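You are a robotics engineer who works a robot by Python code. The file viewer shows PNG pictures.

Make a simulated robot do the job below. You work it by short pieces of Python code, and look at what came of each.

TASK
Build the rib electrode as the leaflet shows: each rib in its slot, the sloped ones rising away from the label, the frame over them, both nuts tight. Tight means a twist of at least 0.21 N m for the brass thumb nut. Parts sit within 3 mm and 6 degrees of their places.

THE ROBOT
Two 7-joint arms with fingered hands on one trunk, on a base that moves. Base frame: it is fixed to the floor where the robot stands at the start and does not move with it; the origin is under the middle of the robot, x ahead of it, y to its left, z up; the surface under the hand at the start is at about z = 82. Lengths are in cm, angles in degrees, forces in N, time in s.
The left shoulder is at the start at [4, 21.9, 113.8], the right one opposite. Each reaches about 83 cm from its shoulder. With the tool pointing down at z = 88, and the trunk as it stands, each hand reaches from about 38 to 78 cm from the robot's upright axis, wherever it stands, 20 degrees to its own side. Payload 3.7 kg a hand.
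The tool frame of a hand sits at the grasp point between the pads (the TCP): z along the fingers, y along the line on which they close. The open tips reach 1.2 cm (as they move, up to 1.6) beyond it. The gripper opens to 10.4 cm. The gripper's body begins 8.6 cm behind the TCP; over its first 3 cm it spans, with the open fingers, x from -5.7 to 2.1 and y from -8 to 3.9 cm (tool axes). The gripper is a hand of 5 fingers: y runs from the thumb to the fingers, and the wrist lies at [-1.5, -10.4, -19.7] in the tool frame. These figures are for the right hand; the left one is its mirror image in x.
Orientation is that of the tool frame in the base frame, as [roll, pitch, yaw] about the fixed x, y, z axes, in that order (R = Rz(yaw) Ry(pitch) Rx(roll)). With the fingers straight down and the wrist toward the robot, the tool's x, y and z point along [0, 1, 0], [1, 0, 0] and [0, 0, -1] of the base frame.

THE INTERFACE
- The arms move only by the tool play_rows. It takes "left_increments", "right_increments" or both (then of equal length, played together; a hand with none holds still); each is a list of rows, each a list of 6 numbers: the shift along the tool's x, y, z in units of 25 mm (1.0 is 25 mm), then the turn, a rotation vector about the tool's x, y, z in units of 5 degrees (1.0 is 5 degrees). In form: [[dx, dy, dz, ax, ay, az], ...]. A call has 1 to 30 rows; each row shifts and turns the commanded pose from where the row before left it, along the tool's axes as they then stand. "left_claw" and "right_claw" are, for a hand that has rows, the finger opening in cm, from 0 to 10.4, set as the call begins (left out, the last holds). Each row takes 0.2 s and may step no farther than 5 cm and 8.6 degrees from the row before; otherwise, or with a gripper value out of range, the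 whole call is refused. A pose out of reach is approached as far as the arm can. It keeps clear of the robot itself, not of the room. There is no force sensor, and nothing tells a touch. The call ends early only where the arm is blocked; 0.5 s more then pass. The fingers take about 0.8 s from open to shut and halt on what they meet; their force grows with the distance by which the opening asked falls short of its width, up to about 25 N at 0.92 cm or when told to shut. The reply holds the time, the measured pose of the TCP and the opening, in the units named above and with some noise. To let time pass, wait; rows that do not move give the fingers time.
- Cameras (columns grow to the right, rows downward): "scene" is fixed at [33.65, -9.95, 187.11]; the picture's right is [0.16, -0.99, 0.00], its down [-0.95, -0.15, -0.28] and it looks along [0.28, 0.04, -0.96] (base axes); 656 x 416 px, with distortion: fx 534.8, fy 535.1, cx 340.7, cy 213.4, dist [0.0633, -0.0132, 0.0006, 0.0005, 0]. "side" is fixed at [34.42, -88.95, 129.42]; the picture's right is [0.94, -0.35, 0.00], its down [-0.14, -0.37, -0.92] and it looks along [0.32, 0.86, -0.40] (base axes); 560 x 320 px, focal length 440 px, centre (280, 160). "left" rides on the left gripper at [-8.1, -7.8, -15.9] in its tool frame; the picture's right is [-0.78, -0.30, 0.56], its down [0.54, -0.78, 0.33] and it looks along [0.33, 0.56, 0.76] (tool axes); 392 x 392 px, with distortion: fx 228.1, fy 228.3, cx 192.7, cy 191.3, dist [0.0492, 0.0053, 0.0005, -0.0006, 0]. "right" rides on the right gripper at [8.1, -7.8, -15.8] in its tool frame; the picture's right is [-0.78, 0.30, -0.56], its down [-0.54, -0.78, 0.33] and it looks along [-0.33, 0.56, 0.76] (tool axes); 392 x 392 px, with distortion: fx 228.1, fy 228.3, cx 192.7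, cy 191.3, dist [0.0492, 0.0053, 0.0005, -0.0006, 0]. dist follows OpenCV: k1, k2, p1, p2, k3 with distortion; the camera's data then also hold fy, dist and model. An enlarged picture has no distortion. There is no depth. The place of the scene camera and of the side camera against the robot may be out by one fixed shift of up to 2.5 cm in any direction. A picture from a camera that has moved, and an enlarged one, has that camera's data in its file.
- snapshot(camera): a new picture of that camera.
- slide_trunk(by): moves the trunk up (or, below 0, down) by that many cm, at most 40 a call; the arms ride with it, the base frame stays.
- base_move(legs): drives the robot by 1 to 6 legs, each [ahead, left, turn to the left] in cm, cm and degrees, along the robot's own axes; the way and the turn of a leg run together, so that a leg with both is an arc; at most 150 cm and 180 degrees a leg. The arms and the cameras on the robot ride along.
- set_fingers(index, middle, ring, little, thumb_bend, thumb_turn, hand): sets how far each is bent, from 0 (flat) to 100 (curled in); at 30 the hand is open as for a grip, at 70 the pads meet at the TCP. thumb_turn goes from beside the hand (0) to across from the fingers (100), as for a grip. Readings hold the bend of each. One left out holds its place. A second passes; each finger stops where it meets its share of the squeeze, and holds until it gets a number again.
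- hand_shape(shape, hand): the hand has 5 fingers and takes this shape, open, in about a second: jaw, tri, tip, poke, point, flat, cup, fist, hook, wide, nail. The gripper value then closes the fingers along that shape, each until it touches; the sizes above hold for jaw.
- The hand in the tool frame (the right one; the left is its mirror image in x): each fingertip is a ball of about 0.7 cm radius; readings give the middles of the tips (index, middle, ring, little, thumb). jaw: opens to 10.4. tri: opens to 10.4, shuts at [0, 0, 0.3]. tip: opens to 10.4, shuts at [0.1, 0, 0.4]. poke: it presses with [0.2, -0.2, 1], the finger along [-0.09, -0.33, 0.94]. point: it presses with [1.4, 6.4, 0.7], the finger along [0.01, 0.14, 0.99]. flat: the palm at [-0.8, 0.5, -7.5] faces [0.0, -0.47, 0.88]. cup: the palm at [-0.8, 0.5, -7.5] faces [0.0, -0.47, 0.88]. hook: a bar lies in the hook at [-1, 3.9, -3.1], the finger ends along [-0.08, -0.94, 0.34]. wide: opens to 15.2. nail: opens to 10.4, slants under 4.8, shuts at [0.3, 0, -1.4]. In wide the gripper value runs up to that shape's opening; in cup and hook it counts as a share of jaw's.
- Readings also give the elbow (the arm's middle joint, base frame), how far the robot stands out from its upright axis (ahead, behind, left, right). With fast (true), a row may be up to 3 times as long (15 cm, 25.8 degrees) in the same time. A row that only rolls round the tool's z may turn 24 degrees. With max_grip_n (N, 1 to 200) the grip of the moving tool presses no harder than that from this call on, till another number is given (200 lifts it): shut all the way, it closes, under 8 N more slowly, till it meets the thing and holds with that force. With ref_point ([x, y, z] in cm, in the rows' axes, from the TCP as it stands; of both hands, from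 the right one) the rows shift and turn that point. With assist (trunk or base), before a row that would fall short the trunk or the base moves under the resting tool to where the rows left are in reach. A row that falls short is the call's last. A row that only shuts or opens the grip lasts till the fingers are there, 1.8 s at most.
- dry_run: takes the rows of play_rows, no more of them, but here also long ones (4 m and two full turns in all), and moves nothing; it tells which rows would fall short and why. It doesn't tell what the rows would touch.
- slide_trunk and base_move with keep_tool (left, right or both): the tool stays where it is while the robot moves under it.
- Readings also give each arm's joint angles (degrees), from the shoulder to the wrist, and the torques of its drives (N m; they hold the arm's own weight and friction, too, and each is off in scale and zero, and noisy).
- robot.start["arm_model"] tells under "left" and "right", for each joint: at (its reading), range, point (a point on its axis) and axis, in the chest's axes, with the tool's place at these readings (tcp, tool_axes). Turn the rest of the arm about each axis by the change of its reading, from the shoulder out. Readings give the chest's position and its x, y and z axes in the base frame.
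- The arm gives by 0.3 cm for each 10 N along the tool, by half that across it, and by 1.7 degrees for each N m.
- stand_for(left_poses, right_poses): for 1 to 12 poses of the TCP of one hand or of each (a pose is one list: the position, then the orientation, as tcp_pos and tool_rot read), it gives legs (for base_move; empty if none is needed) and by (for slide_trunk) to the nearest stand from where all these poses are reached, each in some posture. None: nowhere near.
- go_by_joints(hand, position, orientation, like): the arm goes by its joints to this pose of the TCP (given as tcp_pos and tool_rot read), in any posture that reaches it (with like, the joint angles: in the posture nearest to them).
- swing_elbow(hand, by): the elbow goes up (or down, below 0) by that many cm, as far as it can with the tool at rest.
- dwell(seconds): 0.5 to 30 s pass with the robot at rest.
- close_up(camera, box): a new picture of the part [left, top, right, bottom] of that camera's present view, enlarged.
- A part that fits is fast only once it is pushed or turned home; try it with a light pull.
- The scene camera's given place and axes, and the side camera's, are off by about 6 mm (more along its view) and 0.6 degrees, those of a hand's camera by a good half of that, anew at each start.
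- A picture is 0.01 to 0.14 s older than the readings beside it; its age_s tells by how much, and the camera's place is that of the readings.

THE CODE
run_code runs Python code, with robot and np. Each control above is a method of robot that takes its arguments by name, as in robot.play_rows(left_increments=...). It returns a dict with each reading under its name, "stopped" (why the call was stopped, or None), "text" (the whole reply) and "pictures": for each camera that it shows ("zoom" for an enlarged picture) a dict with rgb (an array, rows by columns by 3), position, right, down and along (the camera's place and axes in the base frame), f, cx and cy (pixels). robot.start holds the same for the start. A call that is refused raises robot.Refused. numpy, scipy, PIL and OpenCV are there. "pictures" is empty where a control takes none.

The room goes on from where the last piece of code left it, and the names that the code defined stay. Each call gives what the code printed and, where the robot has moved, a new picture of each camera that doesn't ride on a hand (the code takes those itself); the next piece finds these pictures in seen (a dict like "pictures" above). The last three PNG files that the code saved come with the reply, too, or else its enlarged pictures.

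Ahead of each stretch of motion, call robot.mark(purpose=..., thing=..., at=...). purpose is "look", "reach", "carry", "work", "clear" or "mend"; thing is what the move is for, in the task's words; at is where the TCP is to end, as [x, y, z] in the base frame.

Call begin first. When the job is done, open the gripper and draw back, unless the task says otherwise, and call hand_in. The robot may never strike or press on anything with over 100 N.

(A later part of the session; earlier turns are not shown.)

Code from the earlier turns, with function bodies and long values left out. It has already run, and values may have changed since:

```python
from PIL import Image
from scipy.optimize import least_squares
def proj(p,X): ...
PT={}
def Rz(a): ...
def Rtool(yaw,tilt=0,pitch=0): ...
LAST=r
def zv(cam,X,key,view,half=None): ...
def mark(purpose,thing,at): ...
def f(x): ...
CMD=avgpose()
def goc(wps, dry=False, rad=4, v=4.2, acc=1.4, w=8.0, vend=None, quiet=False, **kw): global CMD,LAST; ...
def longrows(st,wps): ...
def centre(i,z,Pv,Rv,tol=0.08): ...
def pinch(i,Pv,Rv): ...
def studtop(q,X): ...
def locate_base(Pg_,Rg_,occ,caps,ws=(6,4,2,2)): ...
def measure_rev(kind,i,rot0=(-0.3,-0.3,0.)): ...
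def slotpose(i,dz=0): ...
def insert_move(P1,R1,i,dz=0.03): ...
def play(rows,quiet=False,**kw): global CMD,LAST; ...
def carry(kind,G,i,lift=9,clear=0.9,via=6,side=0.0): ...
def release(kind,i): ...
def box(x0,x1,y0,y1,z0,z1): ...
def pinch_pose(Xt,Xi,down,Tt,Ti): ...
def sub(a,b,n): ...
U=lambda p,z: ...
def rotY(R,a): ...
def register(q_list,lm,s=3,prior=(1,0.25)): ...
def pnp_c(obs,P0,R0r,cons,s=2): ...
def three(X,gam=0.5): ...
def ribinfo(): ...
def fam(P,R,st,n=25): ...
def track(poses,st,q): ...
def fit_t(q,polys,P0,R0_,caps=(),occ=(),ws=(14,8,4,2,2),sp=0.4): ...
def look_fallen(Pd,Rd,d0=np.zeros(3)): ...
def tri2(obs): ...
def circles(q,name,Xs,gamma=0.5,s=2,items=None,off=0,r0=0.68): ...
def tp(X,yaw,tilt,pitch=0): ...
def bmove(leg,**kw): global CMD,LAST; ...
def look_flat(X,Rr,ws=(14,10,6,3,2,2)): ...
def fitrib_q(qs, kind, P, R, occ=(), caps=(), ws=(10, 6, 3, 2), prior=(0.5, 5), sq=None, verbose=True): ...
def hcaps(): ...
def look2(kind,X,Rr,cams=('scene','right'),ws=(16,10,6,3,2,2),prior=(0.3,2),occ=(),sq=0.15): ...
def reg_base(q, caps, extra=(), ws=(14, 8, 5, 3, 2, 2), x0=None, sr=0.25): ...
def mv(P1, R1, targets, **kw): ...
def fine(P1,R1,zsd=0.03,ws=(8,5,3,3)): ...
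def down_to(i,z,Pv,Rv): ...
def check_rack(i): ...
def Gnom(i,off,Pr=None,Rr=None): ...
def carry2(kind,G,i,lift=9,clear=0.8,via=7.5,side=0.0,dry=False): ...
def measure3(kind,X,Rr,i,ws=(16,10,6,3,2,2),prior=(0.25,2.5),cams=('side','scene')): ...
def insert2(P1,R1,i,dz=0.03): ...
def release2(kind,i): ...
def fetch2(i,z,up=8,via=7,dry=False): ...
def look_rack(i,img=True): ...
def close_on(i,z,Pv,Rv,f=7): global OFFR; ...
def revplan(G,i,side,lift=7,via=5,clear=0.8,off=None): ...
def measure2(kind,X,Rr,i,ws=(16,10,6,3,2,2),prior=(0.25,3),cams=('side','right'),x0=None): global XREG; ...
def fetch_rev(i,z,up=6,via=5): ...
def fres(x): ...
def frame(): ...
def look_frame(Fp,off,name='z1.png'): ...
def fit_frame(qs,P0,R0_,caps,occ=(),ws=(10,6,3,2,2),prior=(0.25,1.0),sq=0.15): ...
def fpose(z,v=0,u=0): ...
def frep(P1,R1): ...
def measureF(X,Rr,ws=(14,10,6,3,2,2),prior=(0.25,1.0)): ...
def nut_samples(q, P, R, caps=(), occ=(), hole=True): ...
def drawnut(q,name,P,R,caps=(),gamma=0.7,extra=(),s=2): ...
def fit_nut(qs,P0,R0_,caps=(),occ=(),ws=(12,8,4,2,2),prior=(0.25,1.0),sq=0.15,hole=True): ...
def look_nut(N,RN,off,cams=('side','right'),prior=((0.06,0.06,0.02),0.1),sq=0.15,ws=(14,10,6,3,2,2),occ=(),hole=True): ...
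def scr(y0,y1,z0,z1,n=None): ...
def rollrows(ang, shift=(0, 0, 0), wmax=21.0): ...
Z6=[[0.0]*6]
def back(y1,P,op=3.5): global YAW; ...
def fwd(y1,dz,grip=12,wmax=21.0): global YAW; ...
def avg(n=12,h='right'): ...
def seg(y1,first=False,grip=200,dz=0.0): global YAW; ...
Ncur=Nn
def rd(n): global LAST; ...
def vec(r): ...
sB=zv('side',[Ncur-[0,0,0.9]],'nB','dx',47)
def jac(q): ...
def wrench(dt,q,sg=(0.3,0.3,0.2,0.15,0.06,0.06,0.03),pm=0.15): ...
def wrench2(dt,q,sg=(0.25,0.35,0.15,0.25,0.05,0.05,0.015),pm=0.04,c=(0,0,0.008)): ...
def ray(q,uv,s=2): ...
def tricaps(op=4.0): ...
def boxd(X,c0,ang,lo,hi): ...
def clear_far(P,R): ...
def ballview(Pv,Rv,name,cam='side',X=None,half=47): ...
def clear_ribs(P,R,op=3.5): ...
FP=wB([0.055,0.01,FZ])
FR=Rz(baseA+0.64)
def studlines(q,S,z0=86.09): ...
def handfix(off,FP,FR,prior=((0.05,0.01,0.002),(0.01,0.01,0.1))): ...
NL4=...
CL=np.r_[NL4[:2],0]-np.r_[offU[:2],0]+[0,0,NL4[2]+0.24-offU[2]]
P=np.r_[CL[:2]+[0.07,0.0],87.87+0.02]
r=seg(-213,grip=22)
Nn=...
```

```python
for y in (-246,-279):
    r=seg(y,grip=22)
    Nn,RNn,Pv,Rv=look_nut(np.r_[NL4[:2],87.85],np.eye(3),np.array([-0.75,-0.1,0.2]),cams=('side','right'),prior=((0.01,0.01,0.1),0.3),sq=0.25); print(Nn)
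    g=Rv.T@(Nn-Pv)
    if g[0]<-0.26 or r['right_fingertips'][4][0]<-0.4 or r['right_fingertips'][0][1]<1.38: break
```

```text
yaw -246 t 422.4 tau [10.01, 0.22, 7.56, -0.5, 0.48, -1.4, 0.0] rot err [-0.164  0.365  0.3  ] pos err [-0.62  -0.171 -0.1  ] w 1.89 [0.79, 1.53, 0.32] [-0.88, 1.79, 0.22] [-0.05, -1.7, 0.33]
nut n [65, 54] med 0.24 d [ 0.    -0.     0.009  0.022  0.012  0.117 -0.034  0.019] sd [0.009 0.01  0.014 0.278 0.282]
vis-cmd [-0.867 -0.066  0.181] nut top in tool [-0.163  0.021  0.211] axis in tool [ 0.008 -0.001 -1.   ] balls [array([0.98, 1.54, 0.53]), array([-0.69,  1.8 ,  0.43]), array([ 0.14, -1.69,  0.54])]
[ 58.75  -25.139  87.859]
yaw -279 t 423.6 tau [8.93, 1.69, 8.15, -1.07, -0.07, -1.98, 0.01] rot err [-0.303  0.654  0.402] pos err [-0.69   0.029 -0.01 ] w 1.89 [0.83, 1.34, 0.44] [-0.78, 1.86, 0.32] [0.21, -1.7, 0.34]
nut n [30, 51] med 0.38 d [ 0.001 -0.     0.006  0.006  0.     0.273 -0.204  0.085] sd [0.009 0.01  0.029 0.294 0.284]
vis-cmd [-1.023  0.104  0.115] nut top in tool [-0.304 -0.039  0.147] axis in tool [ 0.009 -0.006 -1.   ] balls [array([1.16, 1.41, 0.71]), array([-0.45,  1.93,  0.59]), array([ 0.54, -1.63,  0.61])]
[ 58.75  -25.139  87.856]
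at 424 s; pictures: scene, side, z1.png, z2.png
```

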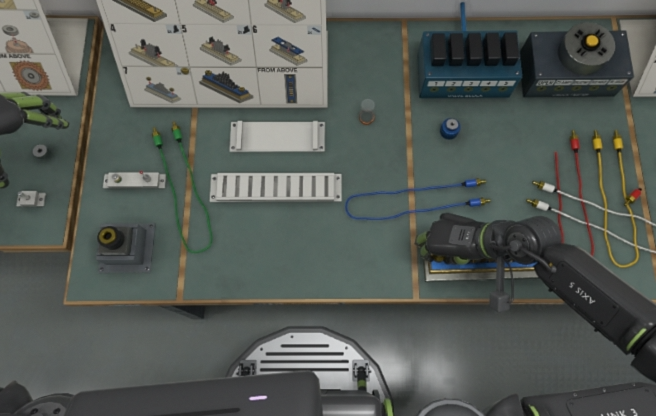

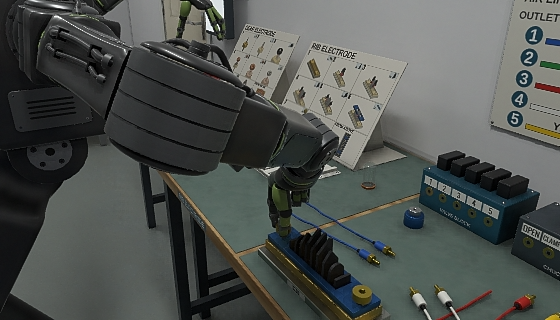

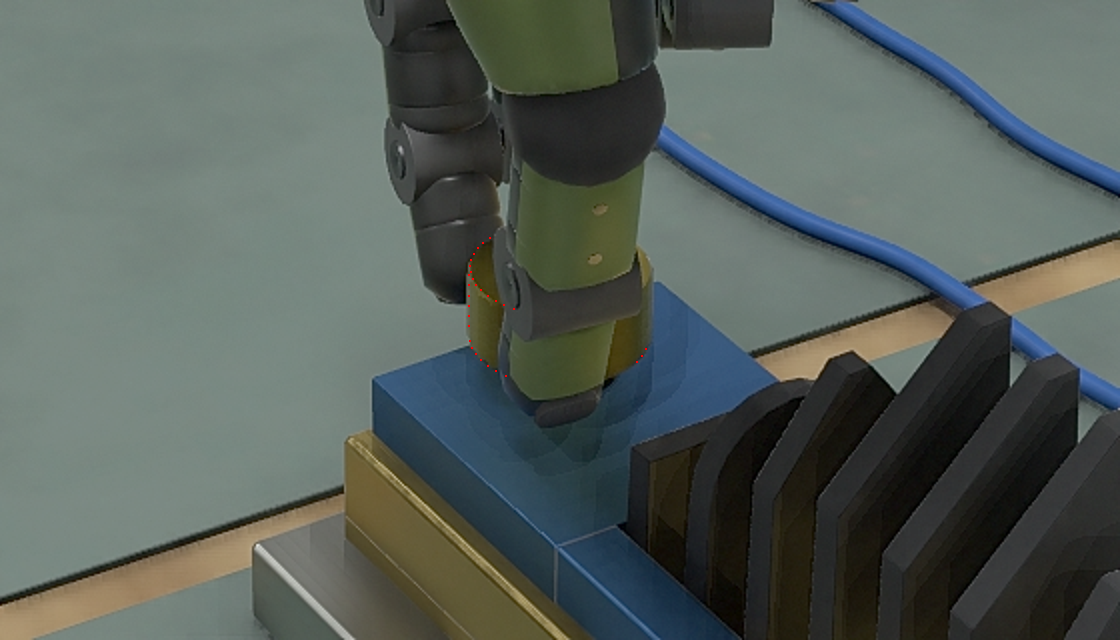

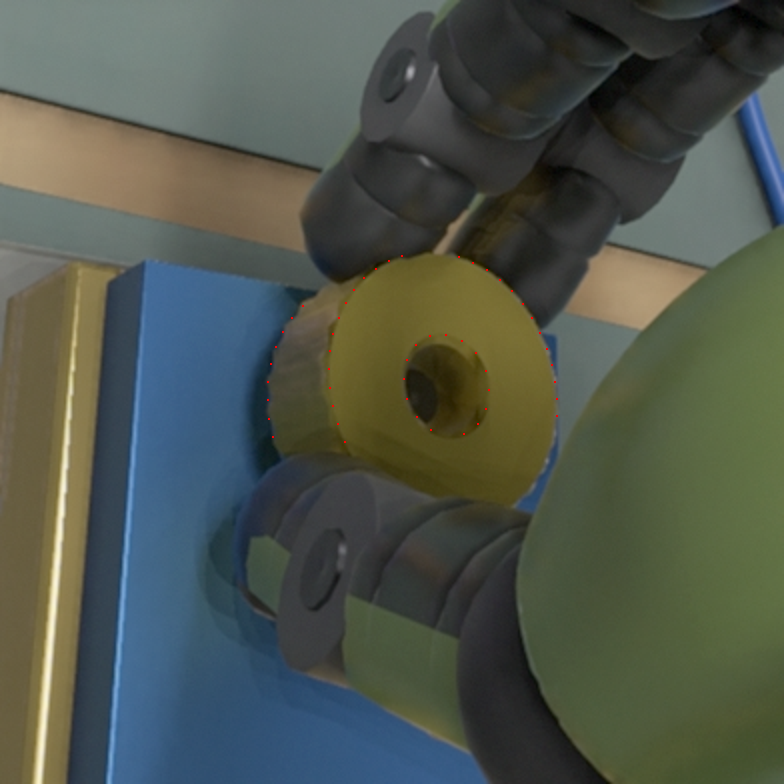

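```python
A=np.vstack([vec(LAST),rd(1)])
mark('clear','brass thumb nut',CMD[0])
r=play(Z6,right_claw=3.5)
B=np.vstack([vec(LAST),rd(1)])
print(A[:,:7]); print(B[:,:7]); print(A[:,14:]); print(B[:,14:])
dt=A[:,:7].mean(0)-B[:,:7].mean(0)
w=wrench(dt,A[:,7:14].mean(0)); w=wrench2(dt,A[:,7:14].mean(0),c=(-0.003,0,0.008))
Nn2,RNn,Pv,Rv=look_nut(np.r_[NL4[:2],87.855],np.eye(3),np.array([-0.65,0.05,0.2]),cams=('side','right'),prior=((0.01,0.01,0.1),0.3),sq=0.25); print(Nn2)
```

```text
t 425.4 stopped None | pos [59.16, -25.27, 87.88] rot [-179.6, -0.1, 171.0] w 3.51 tri [56.0, 57.0, 95.0, 98.0, 56.0, 100.0]
 tips [0.9, 2.49, 0.44] [-0.01, -2.66, 0.31] mid [-0.93, 2.41, 0.36] q [80.2, 84.5, -107.0, 117.7, -72.1, 40.3, 125.3] elbow [38.86, -53.39, 119.61]
 tau [6.56, 0.83, 5.46, 1.05, 0.38, -0.49, -0.04] base [21.18, -2.67, 9.8] chest [21.31, -2.64, 121.08]
[[ 8.93  1.69  8.15 -1.07 -0.07 -1.98  0.01]
 [ 8.93  1.1   8.04 -1.31 -0.03 -2.02 -0.05]]
[[ 6.56  0.83  5.46  1.05  0.38 -0.49 -0.04]
 [ 6.67  1.06  5.6   0.87  0.38 -0.49 -0.05]]
[[ 58.79  -25.13   87.88   -0.303   0.654   0.402]
 [ 58.78  -25.12   87.89   -0.303   0.654   0.402]]
[[ 59.16  -25.27   87.88   -0.379   0.161   0.   ]
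 [ 59.14  -25.27   87.88   -0.379   0.161   0.   ]]
wrench (tool) [-6.603  0.633 -1.34  -0.024 -0.009  0.308] sd [0.552 0.599 0.708 0.116 0.118 0.078] res [-0.223  0.055  0.087 -0.002  0.005 -0.003 -0.002]
wrench (tool) [-6.388  0.678 -1.383 -0.002  0.001  0.333] sd [0.344 0.563 0.735 0.039 0.04  0.032] res [-0.211  0.052  0.098 -0.055  0.008 -0.002 -0.001]
nut n [43, 80] med 0.48 d [-0.002  0.001 -0.005  0.002  0.021 -0.036 -0.006  0.049] sd [0.009 0.01  0.019 0.284 0.282]
vis-cmd [-0.614  0.056  0.151] nut top in tool [ 0.11  -0.052  0.192] axis in tool [ 0.    -0.006 -1.   ] balls [array([0.82, 2.57, 0.67]), array([-1.01,  2.49,  0.59]), array([-0.09, -2.58,  0.54])]
[ 58.748 -25.138  87.85 ]
at 426 s; pictures: scene, side, z1.png, z2.png
```

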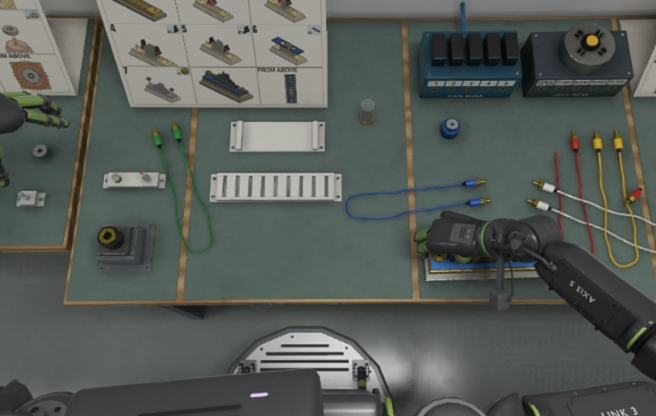

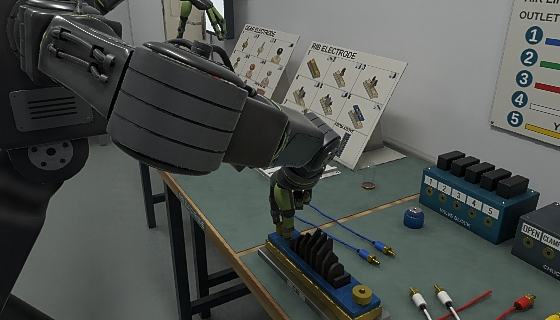

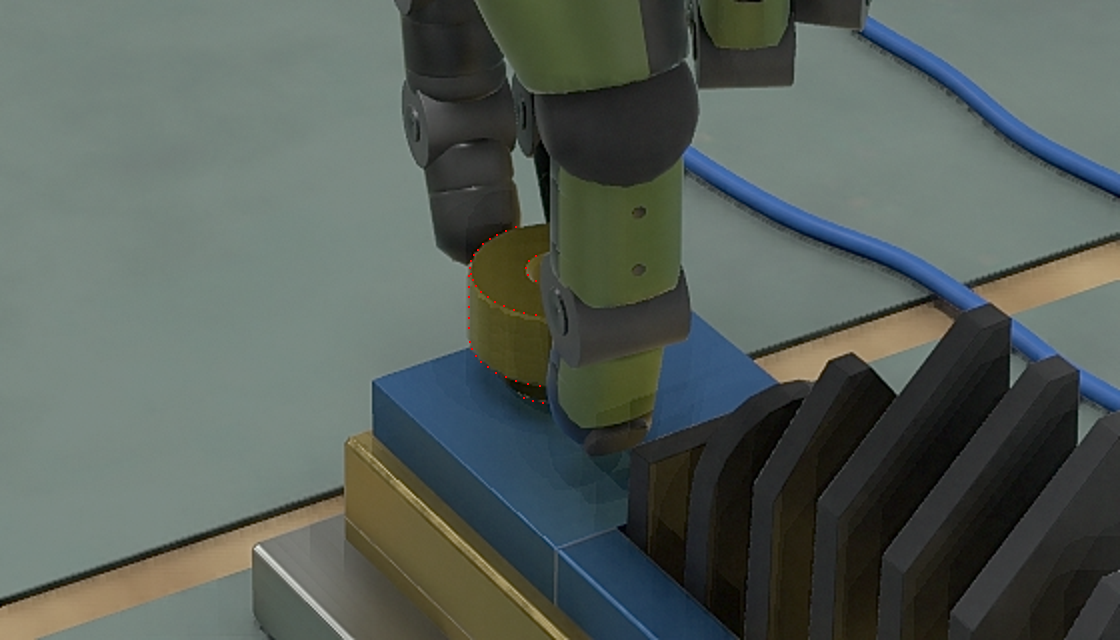

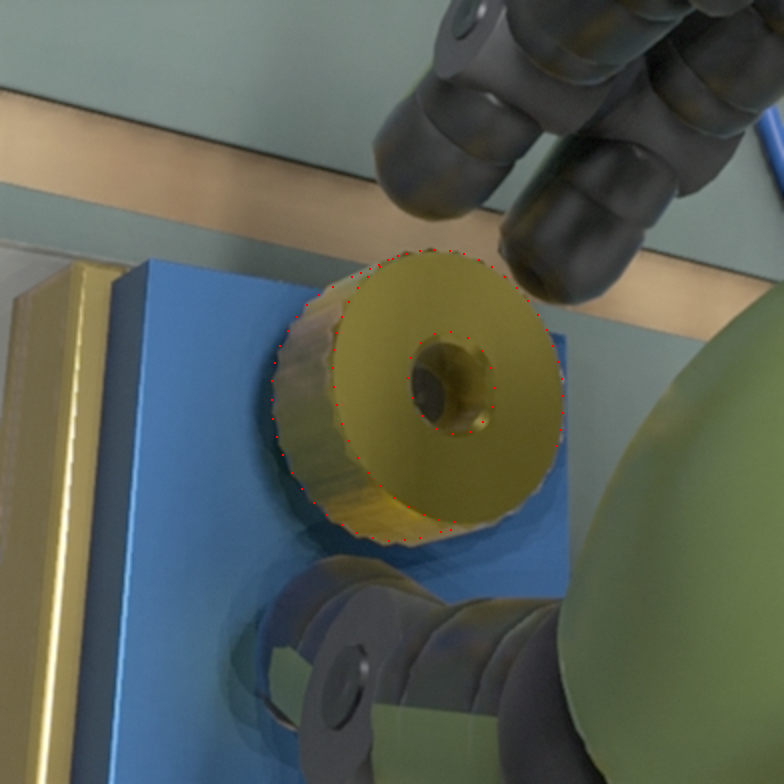

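```python
PE=np.array([64,-56,106.0]); up=CMD[0]+[0,0,7.5]
w2=[(up+[0.5,-1.5,5],Rtool(-272)),(np.array([62,-42,105.0]),Rtool(-240)),(PE,Rtool(-215))]
d=robot.dry_run(right_increments=longrows(CMD,[(up,CMD[1])]+w2))['text']; print(d[:200])
if d.startswith('every row'):
    mark('clear','brass thumb nut',PE)
    r=goc([(up,CMD[1])],v=3,acc=0.8,vend=6,quiet=True)
    r=goc(w2,right_claw=10.4,max_grip_n=200)
    P1,R1=measureF(FP,FR)
```

```text
right hand would fall short: row 4 (row 4: joint 3, 6 at its end (1 is at the shoulder); short by 4.4 cm and 8.0 degrees; another posture of the arm reaches the last pose; with assist the robot looks
at 426 s; pictures: scene, side
```

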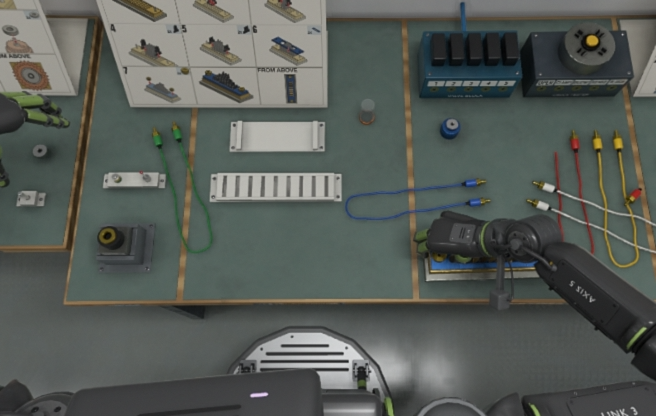

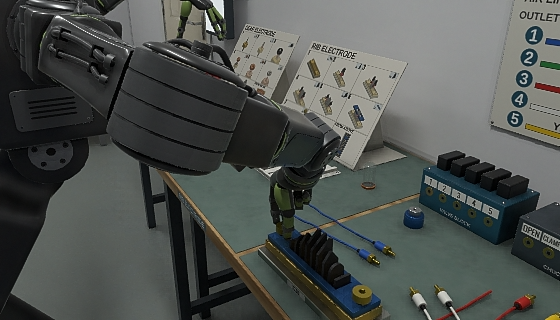

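```python
ok=False
for PE,ye in ((np.array([56,-54,104.0]),-279),(np.array([56,-52,103.0]),-270),(np.array([58,-48,102.0]),-275)):
    w2=[(up+[0,-2,5],Rtool(-279)),(PE,Rtool(ye))]
    d=robot.dry_run(right_increments=longrows(CMD,[(up,CMD[1])]+w2))['text']; print(d[:200])
    if d.startswith('every row'): ok=True; break
if ok:
    mark('clear','brass thumb nut',PE)
    r=goc([(up,CMD[1])],v=3,acc=0.8,vend=6,quiet=True)
    r=goc(w2,right_claw=10.4,max_grip_n=200)
    P1,R1=measureF(FP,FR)
```

```text
every row is in reach
right fingertips at the last pose, as now bent (base frame): [[55.1, -51.3, 103.9], [56.9, -51.7, 103.9], [58.0, -55.0, 109.8], [59.1, -55.2, 110.5], [55.2, -56.5, 104.0]]
5 rows; cam-cmd [-0.449  0.098  0.17 ] read-cmd [-0.32   0.079  0.09 ] [-0.379  0.161  0.   ]
t 430.4 stopped None | pos [55.56, -54.02, 104.26] rot [-179.6, -0.1, 171.0] w 10.15 tri [31.0, 30.0, 95.0, 96.0, 30.0, 97.0]
 tips [0.87, 5.93, 0.32] [-0.06, -5.83, 0.15] mid [-0.94, 5.84, 0.5] q [93.5, 105.2, -84.5, 81.3, -55.2, 100.2, 90.9] elbow [27.95, -55.15, 119.83]
 tau [1.88, -2.06, 6.15, -0.12, 0.74, -0.13, 0.01] base [21.17, -2.67, 9.8] chest [21.24, -2.61, 120.0]
11 rows; cam-cmd [-0.507  0.084  0.303] read-cmd [-0.44 -0.02  0.26] [-0.379  0.161  0.   ]
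fit n [825, 1062] med 0.26 inl 0.92 d [ 0.068  0.043 -0.01  -0.05  -0.175 -0.262  0.     0.     0.   ] sd [0.01  0.015 0.019 0.128 0.297 0.073]
frame (v,u,z) [ 0.123  0.054 85.1  ] rot [-0.049 -0.175  0.378] | holes vs studs [ 0.055  0.072 -2.11 ] [ 0.191  0.036 -2.087]
at 430 s; pictures: scene, side, z1.png, z2.png
```

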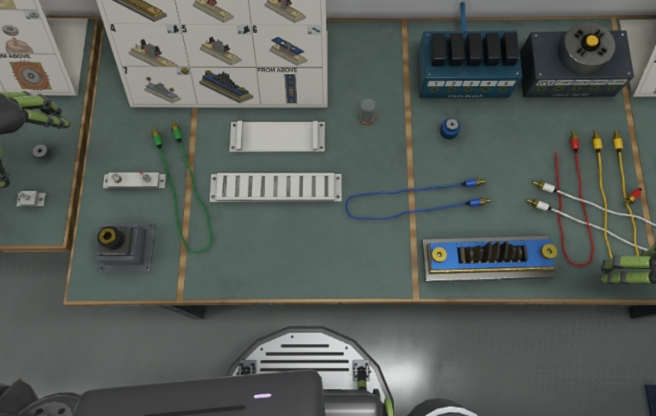

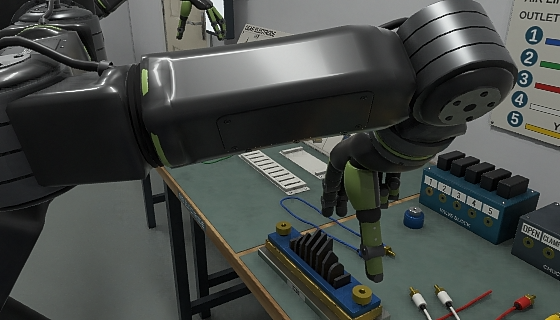

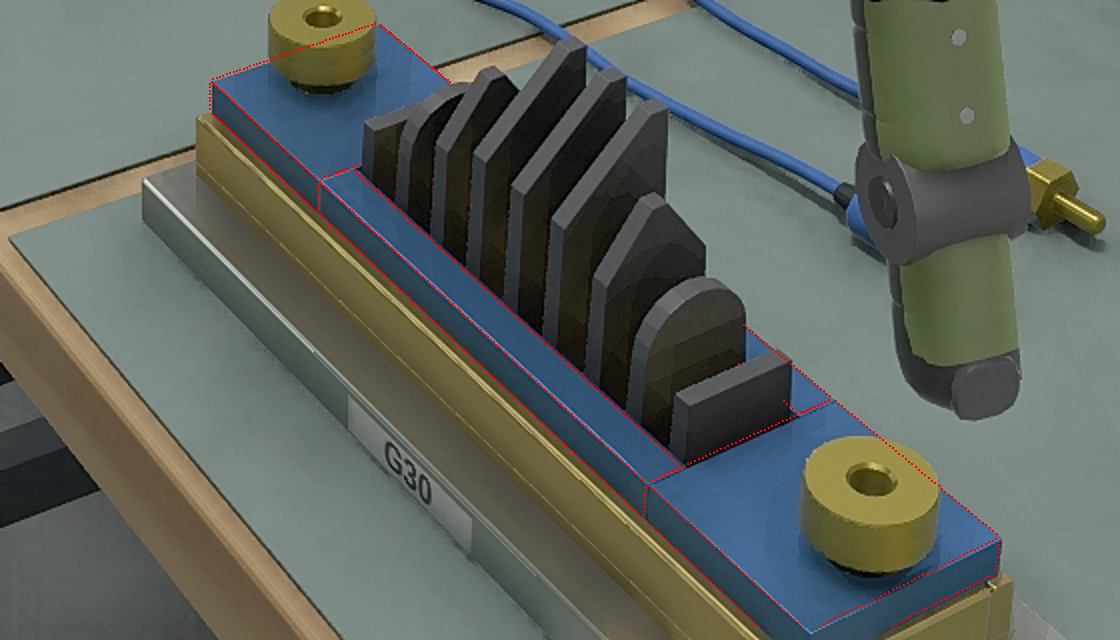

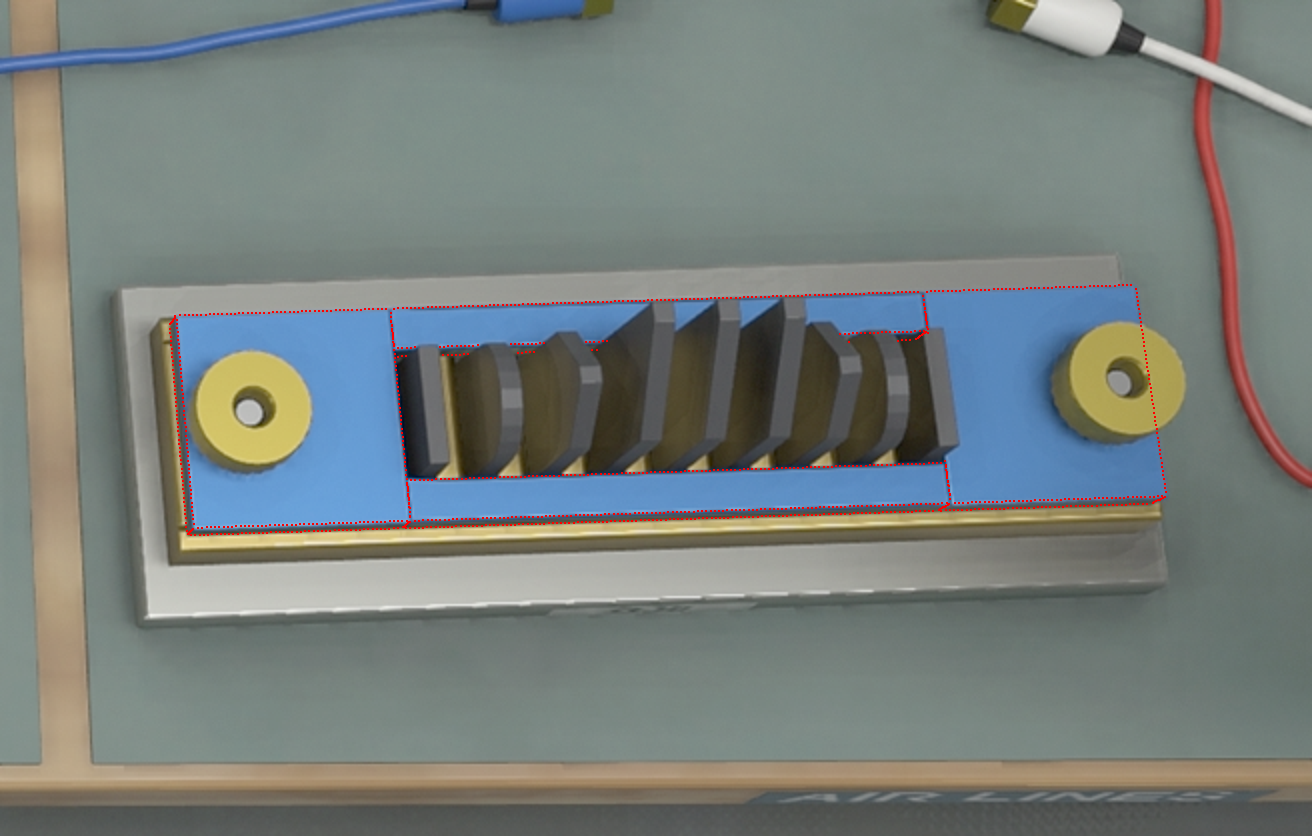

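```python
for nm,N in (('left',np.r_[NL4[:2],87.85]),('right',np.array([62.86,-45.25,87.81]))):
    qs=[zv('side',[N-[0,0,0.9]],'n_side','dx',47),zv('scene',[N-[0,0,0.9]],'n_scene','dx',55)]
    Nf,Rf_,_=fit_nut(qs,N,np.eye(3),ws=(10,6,3,2,2),prior=(0.2,1.0)); print(nm,Nf,Rf_[:,2],'in frame',R1.T@(Nf-P1))
a=robot.start['pictures']['scene']['rgb']; b=robot.snapshot(camera='scene')['pictures']['scene']['rgb']
Image.fromarray(np.vstack([a,b])).resize((1312,1664),Image.BICUBIC).save('z1.png')
z=robot.close_up(camera='scene',box=[120,0,335,112])['pictures']['zoom']; Image.fromarray(z['rgb']).resize((z['rgb'].shape[1]*2,z['rgb'].shape[0]*2),Image.BICUBIC).save('z2.png')
```

```text
nut n [104, 97] med 0.42 d [ 0.002  0.053 -0.04  -0.036  0.066  0.     0.     0.   ] sd [0.01  0.011 0.013 0.602 0.655]
left [ 58.752 -25.086  87.81 ] [0.001 0.001 1.   ] in frame [-0.051 10.244  2.719]
nut n [103, 97] med 0.49 d [0.023 0.018 0.026 0.183 0.118 0.    0.    0.   ] sd [0.01  0.01  0.012 0.521 0.579]
right [ 62.883 -45.232  87.836] [ 0.002 -0.003  1.   ] in frame [ -0.02  -10.321   2.727]
at 430 s; pictures: z1.png, z2.png
```

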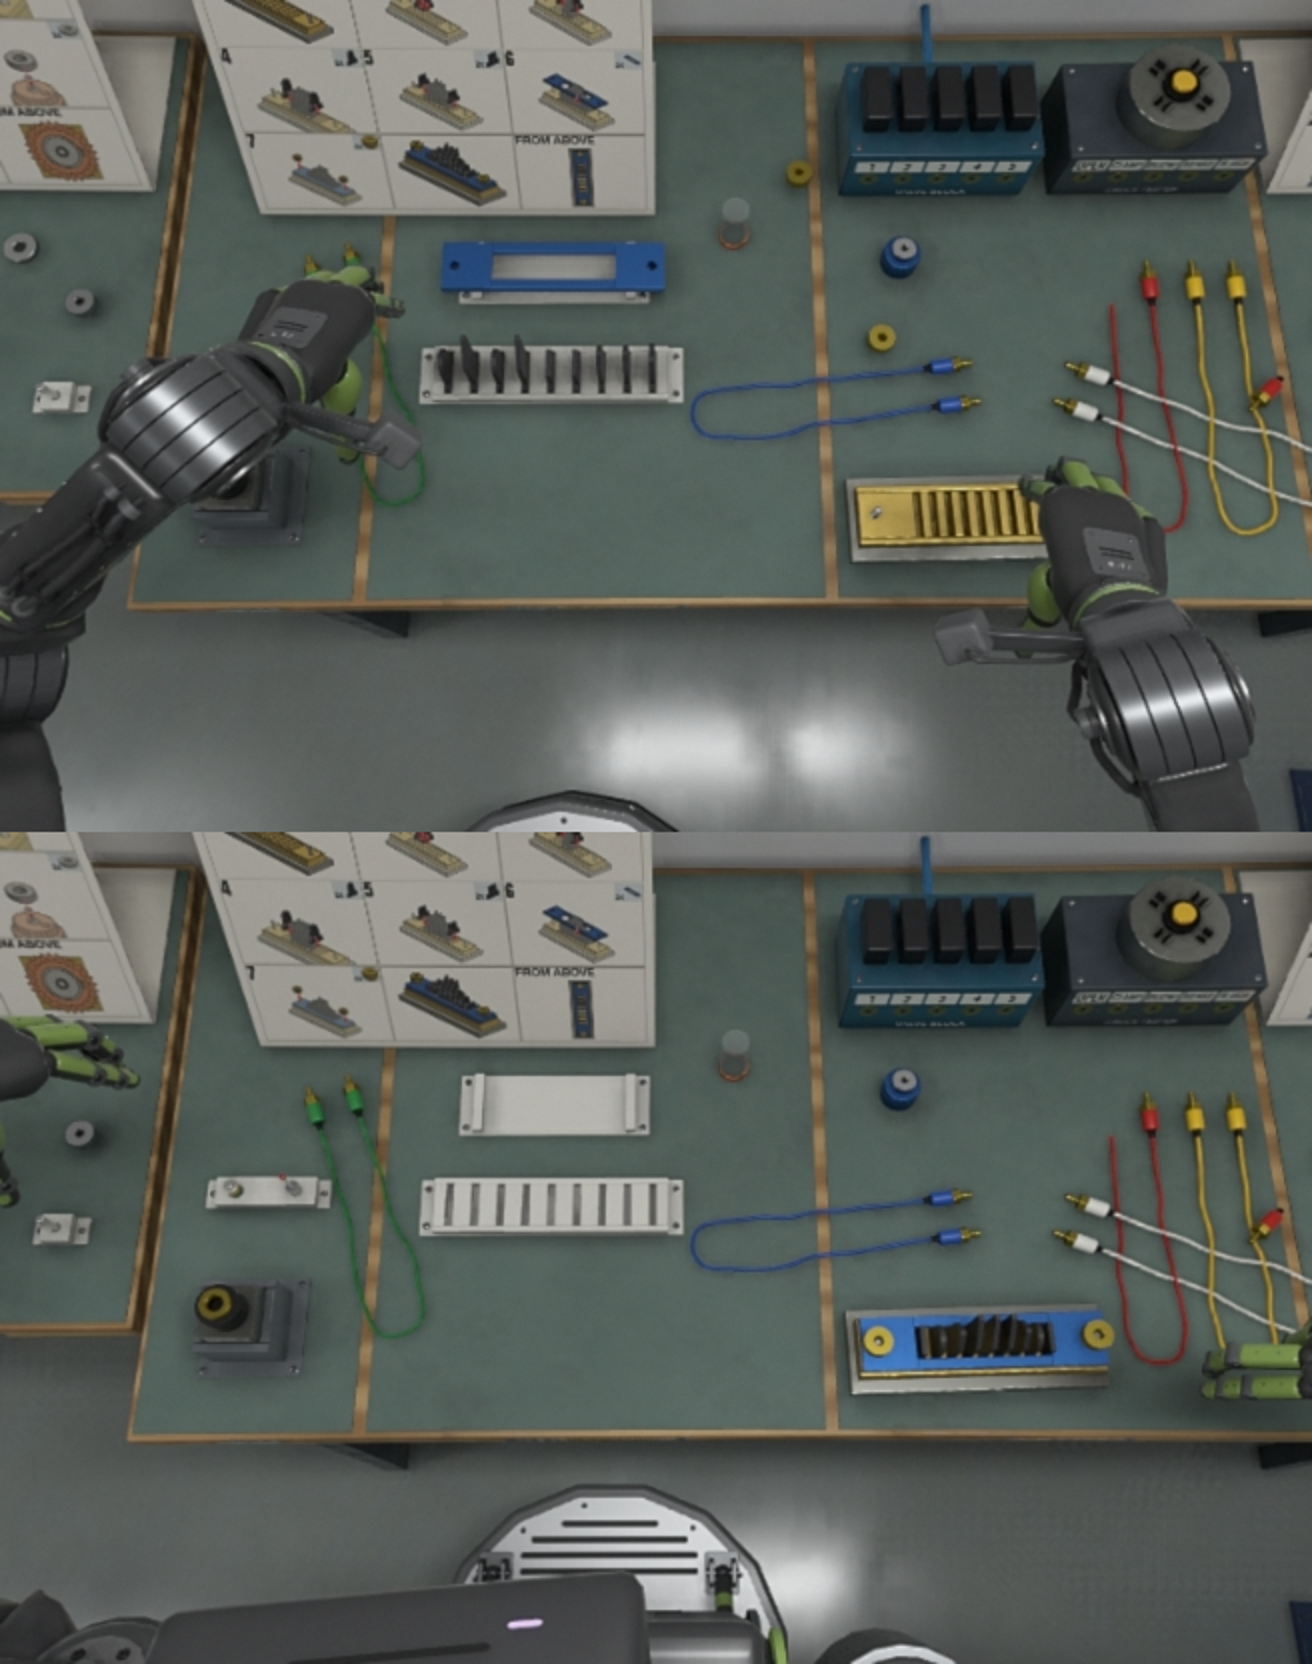

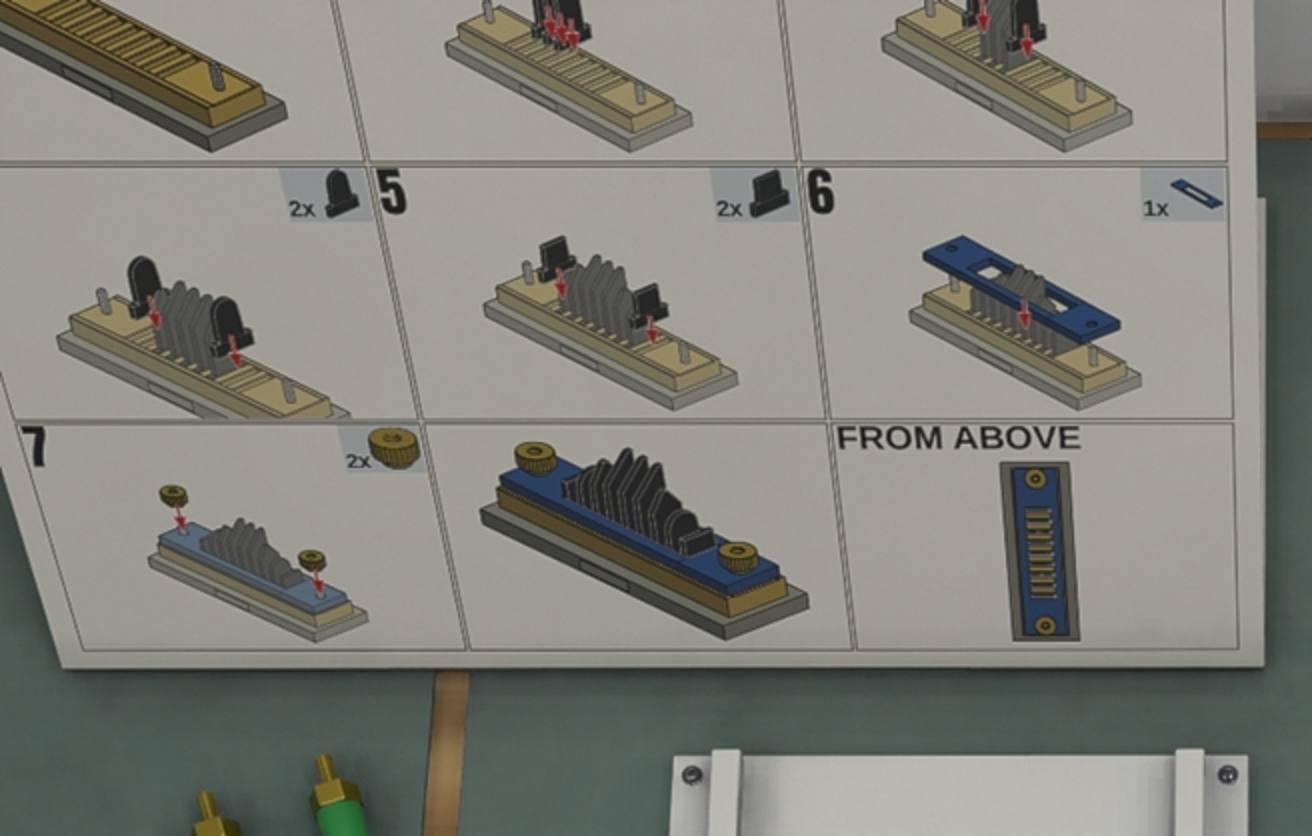

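```python
import cv2
qn=zv('side',[Ncur-[0,0,0.9]],'nC','dx',47)
print(qn['cx'],sB['cx'],qn['cy'],sB['cy'],qn['f'],sB['f'])
def up2(q): return cv2.resize((255*(q['rgb']/255.)**0.7).astype(np.uint8),None,fx=2,fy=2,interpolation=cv2.INTER_CUBIC)
Ia,Ib=up2(sB),up2(qn)
Image.fromarray(np.vstack([Ia,Ib])).save('z1.png')
def gm(I):
    g=cv2.GaussianBlur(I.astype(np.float32),(0,0),1.5); return np.sqrt((cv2.Sobel(g,cv2.CV_32F,1,0)**2+cv2.Sobel(g,cv2.CV_32F,0,1)**2).sum(2))
Ga,Gb=gm(Ia),gm(Ib)
def shift(box,R_=22):
    x0,y0,x1,y1=box; T=Ga[y0:y1,x0:x1]; S=Gb[y0-R_:y1+R_,x0-R_:x1+R_]; c=cv2.matchTemplate(S,T,cv2.TM_CCOEFF_NORMED); j,i=np.unravel_index(c.argmax(),c.shape)
    sx=(c[j,i-1]-c[j,i+1])/(2*(c[j,i-1]-2*c[j,i]+c[j,i+1])); sy=(c[j-1,i]-c[j+1,i])/(2*(c[j-1,i]-2*c[j,i]+c[j+1,i]))
    return np.array([i-R_+sx,j-R_+sy]),c.max()
for nm,b in (('steel corner',(830,520,925,615)),('brass corner low',(770,570,825,615)),('nut rim',(490,345,670,400)),('nut hole',(582,285,620,340)),('nut rim right',(600,235,675,390)),('frame seam',(165,270,215,370))):
    print(nm,shift(b))
```

```text
-200.8 -200.8 -633.2 -633.2 2618.9 2618.9
steel corner (array([ 10.119, -10.267]), np.float32(0.8921445))
brass corner low (array([10.389, -9.668]), np.float32(0.9542856))
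nut rim (array([11.825, -8.269]), np.float32(0.8639091))
nut hole (array([11.981, -7.868]), np.float32(0.6954926))
nut rim right (array([11.825, -8.203]), np.float32(0.8504489))
frame seam (array([11.649, -5.952]), np.float32(0.6938104))
at 430 s; pictures: z1.png
```

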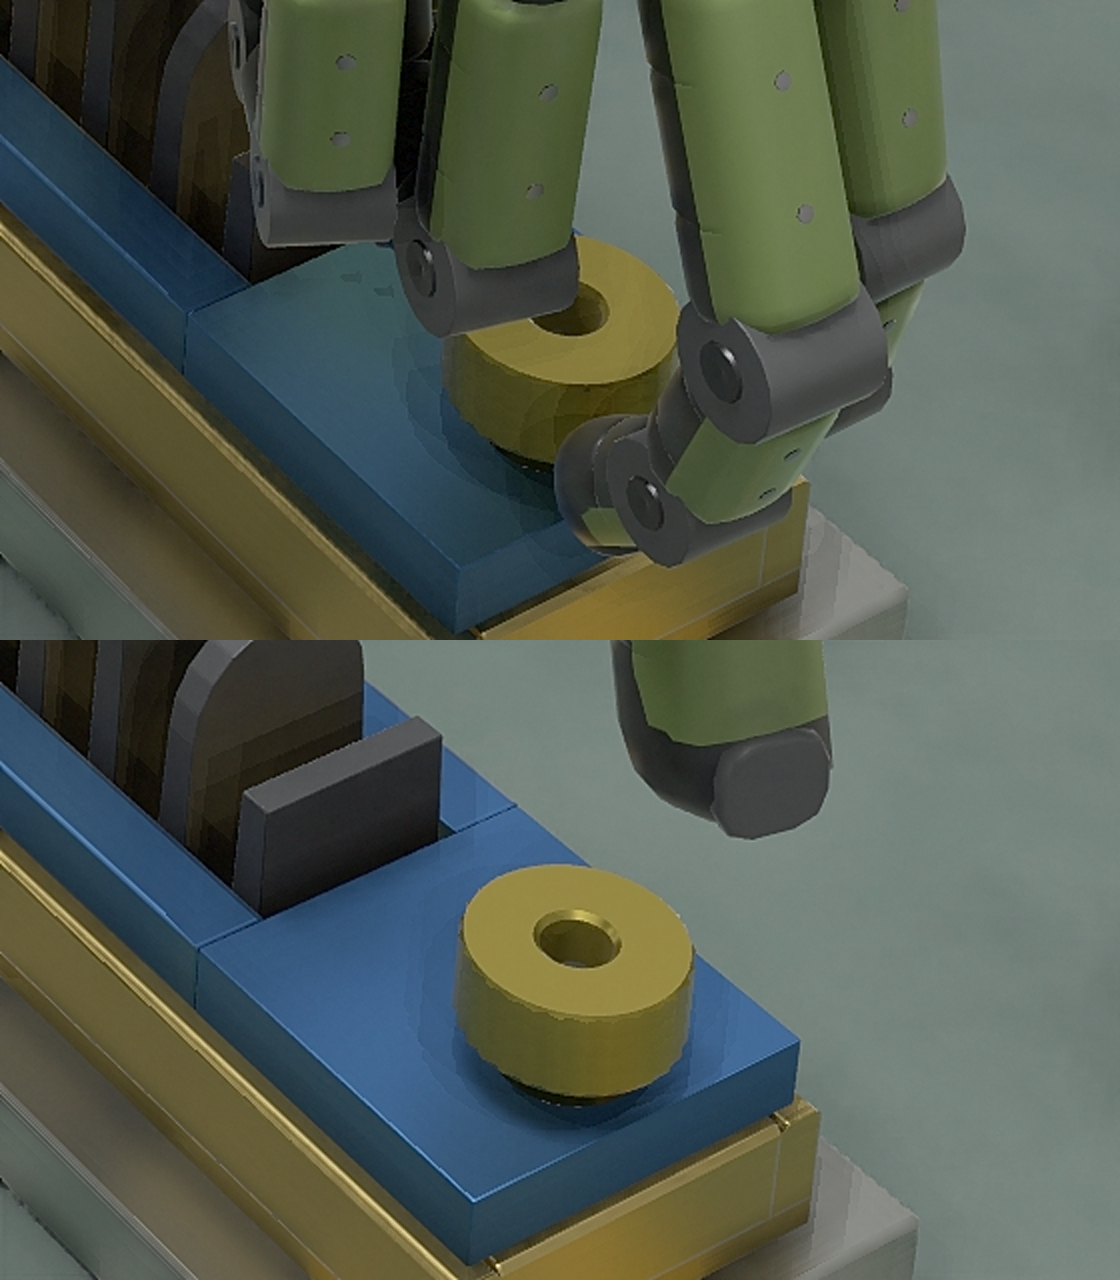

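```python
def bp(uv,z):
    o,d=ray(qn,uv); return o+d*(z-o[2])/d[2]
pts=[(bp((907,590),83.2),[10.119,-10.267]),(bp((797,593),83.2),[10.389,-9.668])]
Nr=np.array([62.71,-45.288,87.812]); Sr=np.array(PT['studL'])
def mot(x,X): return Rz(x[2])@(X-Nr)+Nr+[x[0],x[1],0]
def res(x):
    r=[(proj(qn,np.array([mot(x,X)]))[0]-proj(qn,np.array([X]))[0])*2-np.array(s_) for X,s_ in pts]
    r.append((proj(qn,np.array([mot(x,Nr)+[0,0,x[3]]]))[0]-proj(qn,np.array([Nr]))[0])*2-np.array([11.85,-8.2]))
    return np.r_[np.concatenate(r)/0.25,((mot(x,Sr)-Sr)[0]+0.02)/0.03]
s=least_squares(res,np.zeros(4)); print(s.x,np.sqrt(np.diag(np.linalg.inv(s.jac.T@s.jac))),s.fun.round(1))
print('nut height change (cm)',round(s.x[3],4),'= turn of',round(s.x[3]/0.125*360,1),'deg')
```

```text
[0.2   0.065 0.556 0.011] [0.003 0.005 0.069 0.006] [-1.1 -0.3  0.1  0.4  0.9  0.1  0.8]
nut height change (cm) 0.011 = turn of 31.7 deg
at 430 s; pictures: none, as the robot has not moved
```

```python
PR=np.array([63.62,-45.24,87.89])
wps=[(np.array([59,-49.5,100.0]),Rtool(-245)),(np.array([62.6,-45.9,95.5]),Rtool(-200)),(PR+[0,0,4.0],Rtool(-180)),(PR,Rtool(-180))]
d=robot.dry_run(right_increments=longrows(CMD,wps+[(PR,Rtool(-228))]))['text']; print(d[:200])
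print([np.round(clear_ribs(p+[-0.72,0,0.2],R_,4.2),1) for p,R_ in wps])
if d.startswith('every row'):
    mark('mend','brass thumb nut',PR)
    r=goc(wps,rad=2,v=3.5,acc=1.2,vend=0.4,right_claw=4.1); YAW=-180; B0=vec(r)
    NR0,RNn,Pv,Rv=look_nut(np.array([62.895,-45.228,87.82]),np.eye(3),np.array([-0.73,0.0,0.2]),cams=('side','right'),prior=((0.005,0.005,0.1),0.2),sq=0.25); print(NR0)
```

```text
every row is in reach
right fingertips at the last pose, as now bent (base frame): [[58.6, -41.5, 87.8], [60.0, -40.3, 87.6], [65.6, -44.1, 93.6], [66.5, -43.4, 94.3], [67.2, -49.7, 87.9]]
[array([11.3, 12.5]), array([6.2, 8. ]), array([3.7, 4.4]), array([1.6, 0.4])]
t 434.5 stopped None | pos [63.26, -45.29, 88.02] rot [179.6, -0.5, -89.9] w 4.15 tri [54.0, 54.0, 95.0, 96.0, 54.0, 100.0]
 tips [0.93, 2.8, 0.41] [-0.01, -2.78, 0.3] mid [-0.89, 2.81, 0.43] q [78.1, 68.8, -98.0, 75.8, -79.3, 106.3, 16.8] elbow [46.71, -49.94, 117.54]
 tau [10.08, 1.76, 5.11, -0.6, 0.15, 0.57, -0.03] base [21.17, -2.67, 9.8] chest [21.55, -2.57, 120.59]
19 rows; cam-cmd [-0.435  0.109  0.291] read-cmd [-0.36 -0.05  0.13] [-0.5    0.4    0.098]
nut n [101, 82] med 0.32 d [-0.     0.     0.013  0.014 -0.03   0.188 -0.117 -0.098] sd [0.005 0.005 0.01  0.187 0.188]
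vis-cmd [-0.918  0.117  0.298] nut top in tool [ 0.103 -0.195  0.354] axis in tool [ 0.008  0.008 -1.   ] balls [array([0.86, 3.02, 0.48]), array([-0.96,  3.03,  0.5 ]), array([-0.08, -2.56,  0.37])]
[ 62.895 -45.228  87.833]
at 435 s; pictures: scene, side, z1.png, z2.png
```

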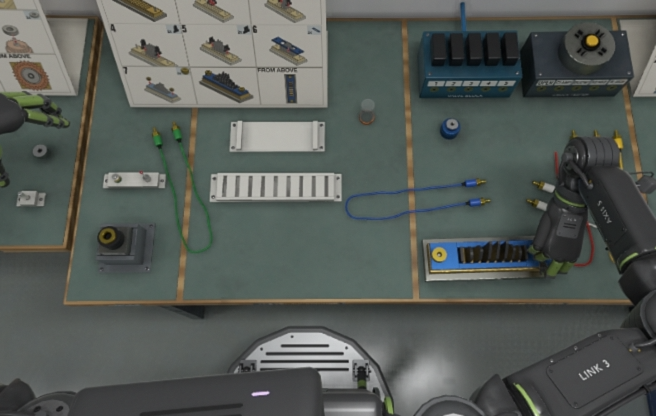

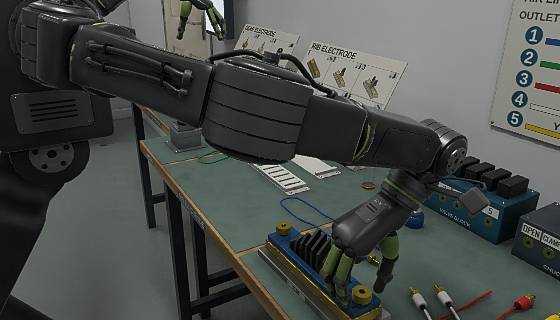

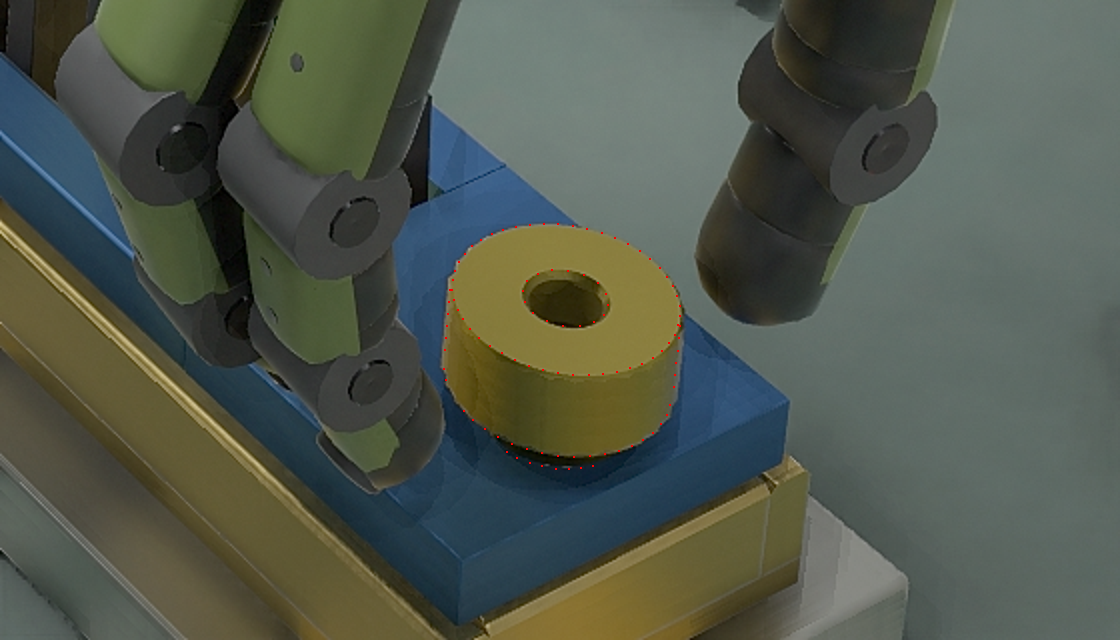

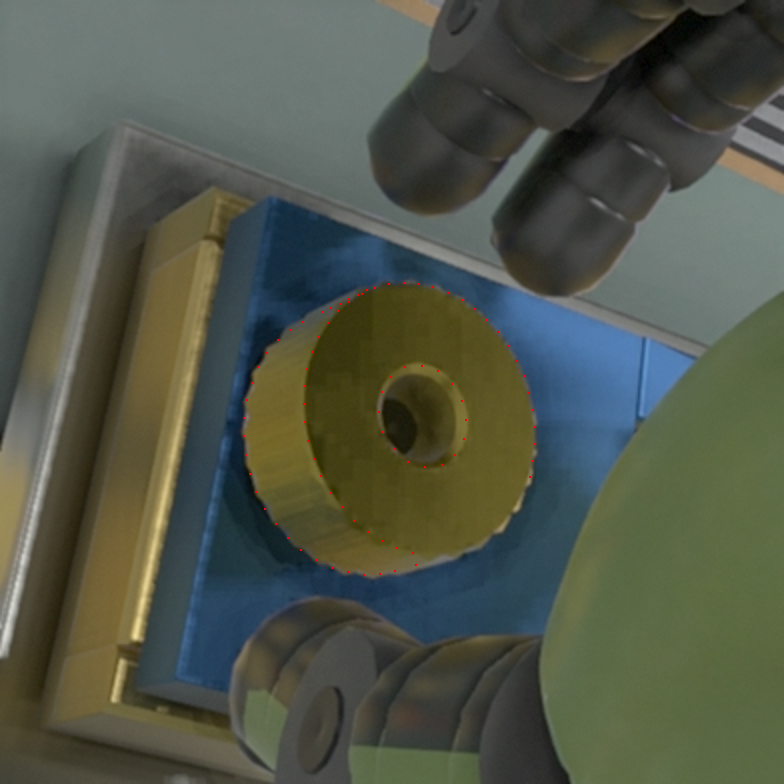

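```python
mark('mend','brass thumb nut',CMD[0]+CMD[1]@[0.12,-0.14,0.1])
rows=[[0.12/2.5,-0.14/2.5,0.1/2.5,0,0,0]]+Z6*3+[[0,0,0,0,0,7.5/5]]*6
r=play(rows,right_claw=0,max_grip_n=22); YAW=-225
A=np.vstack([vec(LAST)]); print(A[:,14:17]-CMD[0],A[:,17:])
NR1,RNn,Pv,Rv=look_nut(np.array([62.895,-45.228,87.82]),np.eye(3),np.array([-0.85,0.0,0.2]),cams=('side','right'),prior=((0.005,0.005,0.1),0.2),sq=0.25); print(NR1)
```

```text
t 437.0 stopped None | pos [63.52, -45.16, 87.96] rot [179.8, -0.5, -134.8] w 1.7 tri [62.0, 64.0, 100.0, 100.0, 62.0, 100.0]
 tips [1.03, 1.74, 0.41] [-0.46, -1.7, 0.21] mid [-0.89, 1.47, 0.31] q [73.2, 73.6, -92.9, 67.7, -60.3, 96.7, 45.4] elbow [44.05, -51.21, 117.28]
 tau [9.16, 5.05, 5.34, -1.45, 0.1, 0.27, 0.12] base [21.17, -2.66, 9.8] chest [21.53, -2.54, 120.59]
[[-0.24  0.2   0.17]] [[-0.213  0.495  0.199]]
nut n [66, 42] med 0.39 d [ 0.    -0.     0.017  0.011  0.001 -0.051 -0.291 -0.167] sd [0.005 0.005 0.012 0.194 0.195]
vis-cmd [-0.799  0.291  0.367] nut top in tool [ 0.156 -0.066  0.321] axis in tool [ 0.009  0.002 -1.   ] balls [array([0.9 , 1.84, 0.51]), array([-1.02,  1.57,  0.41]), array([-0.59, -1.6 ,  0.31])]
[ 62.895 -45.228  87.837]
at 437 s; pictures: scene, side, z1.png, z2.png
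```

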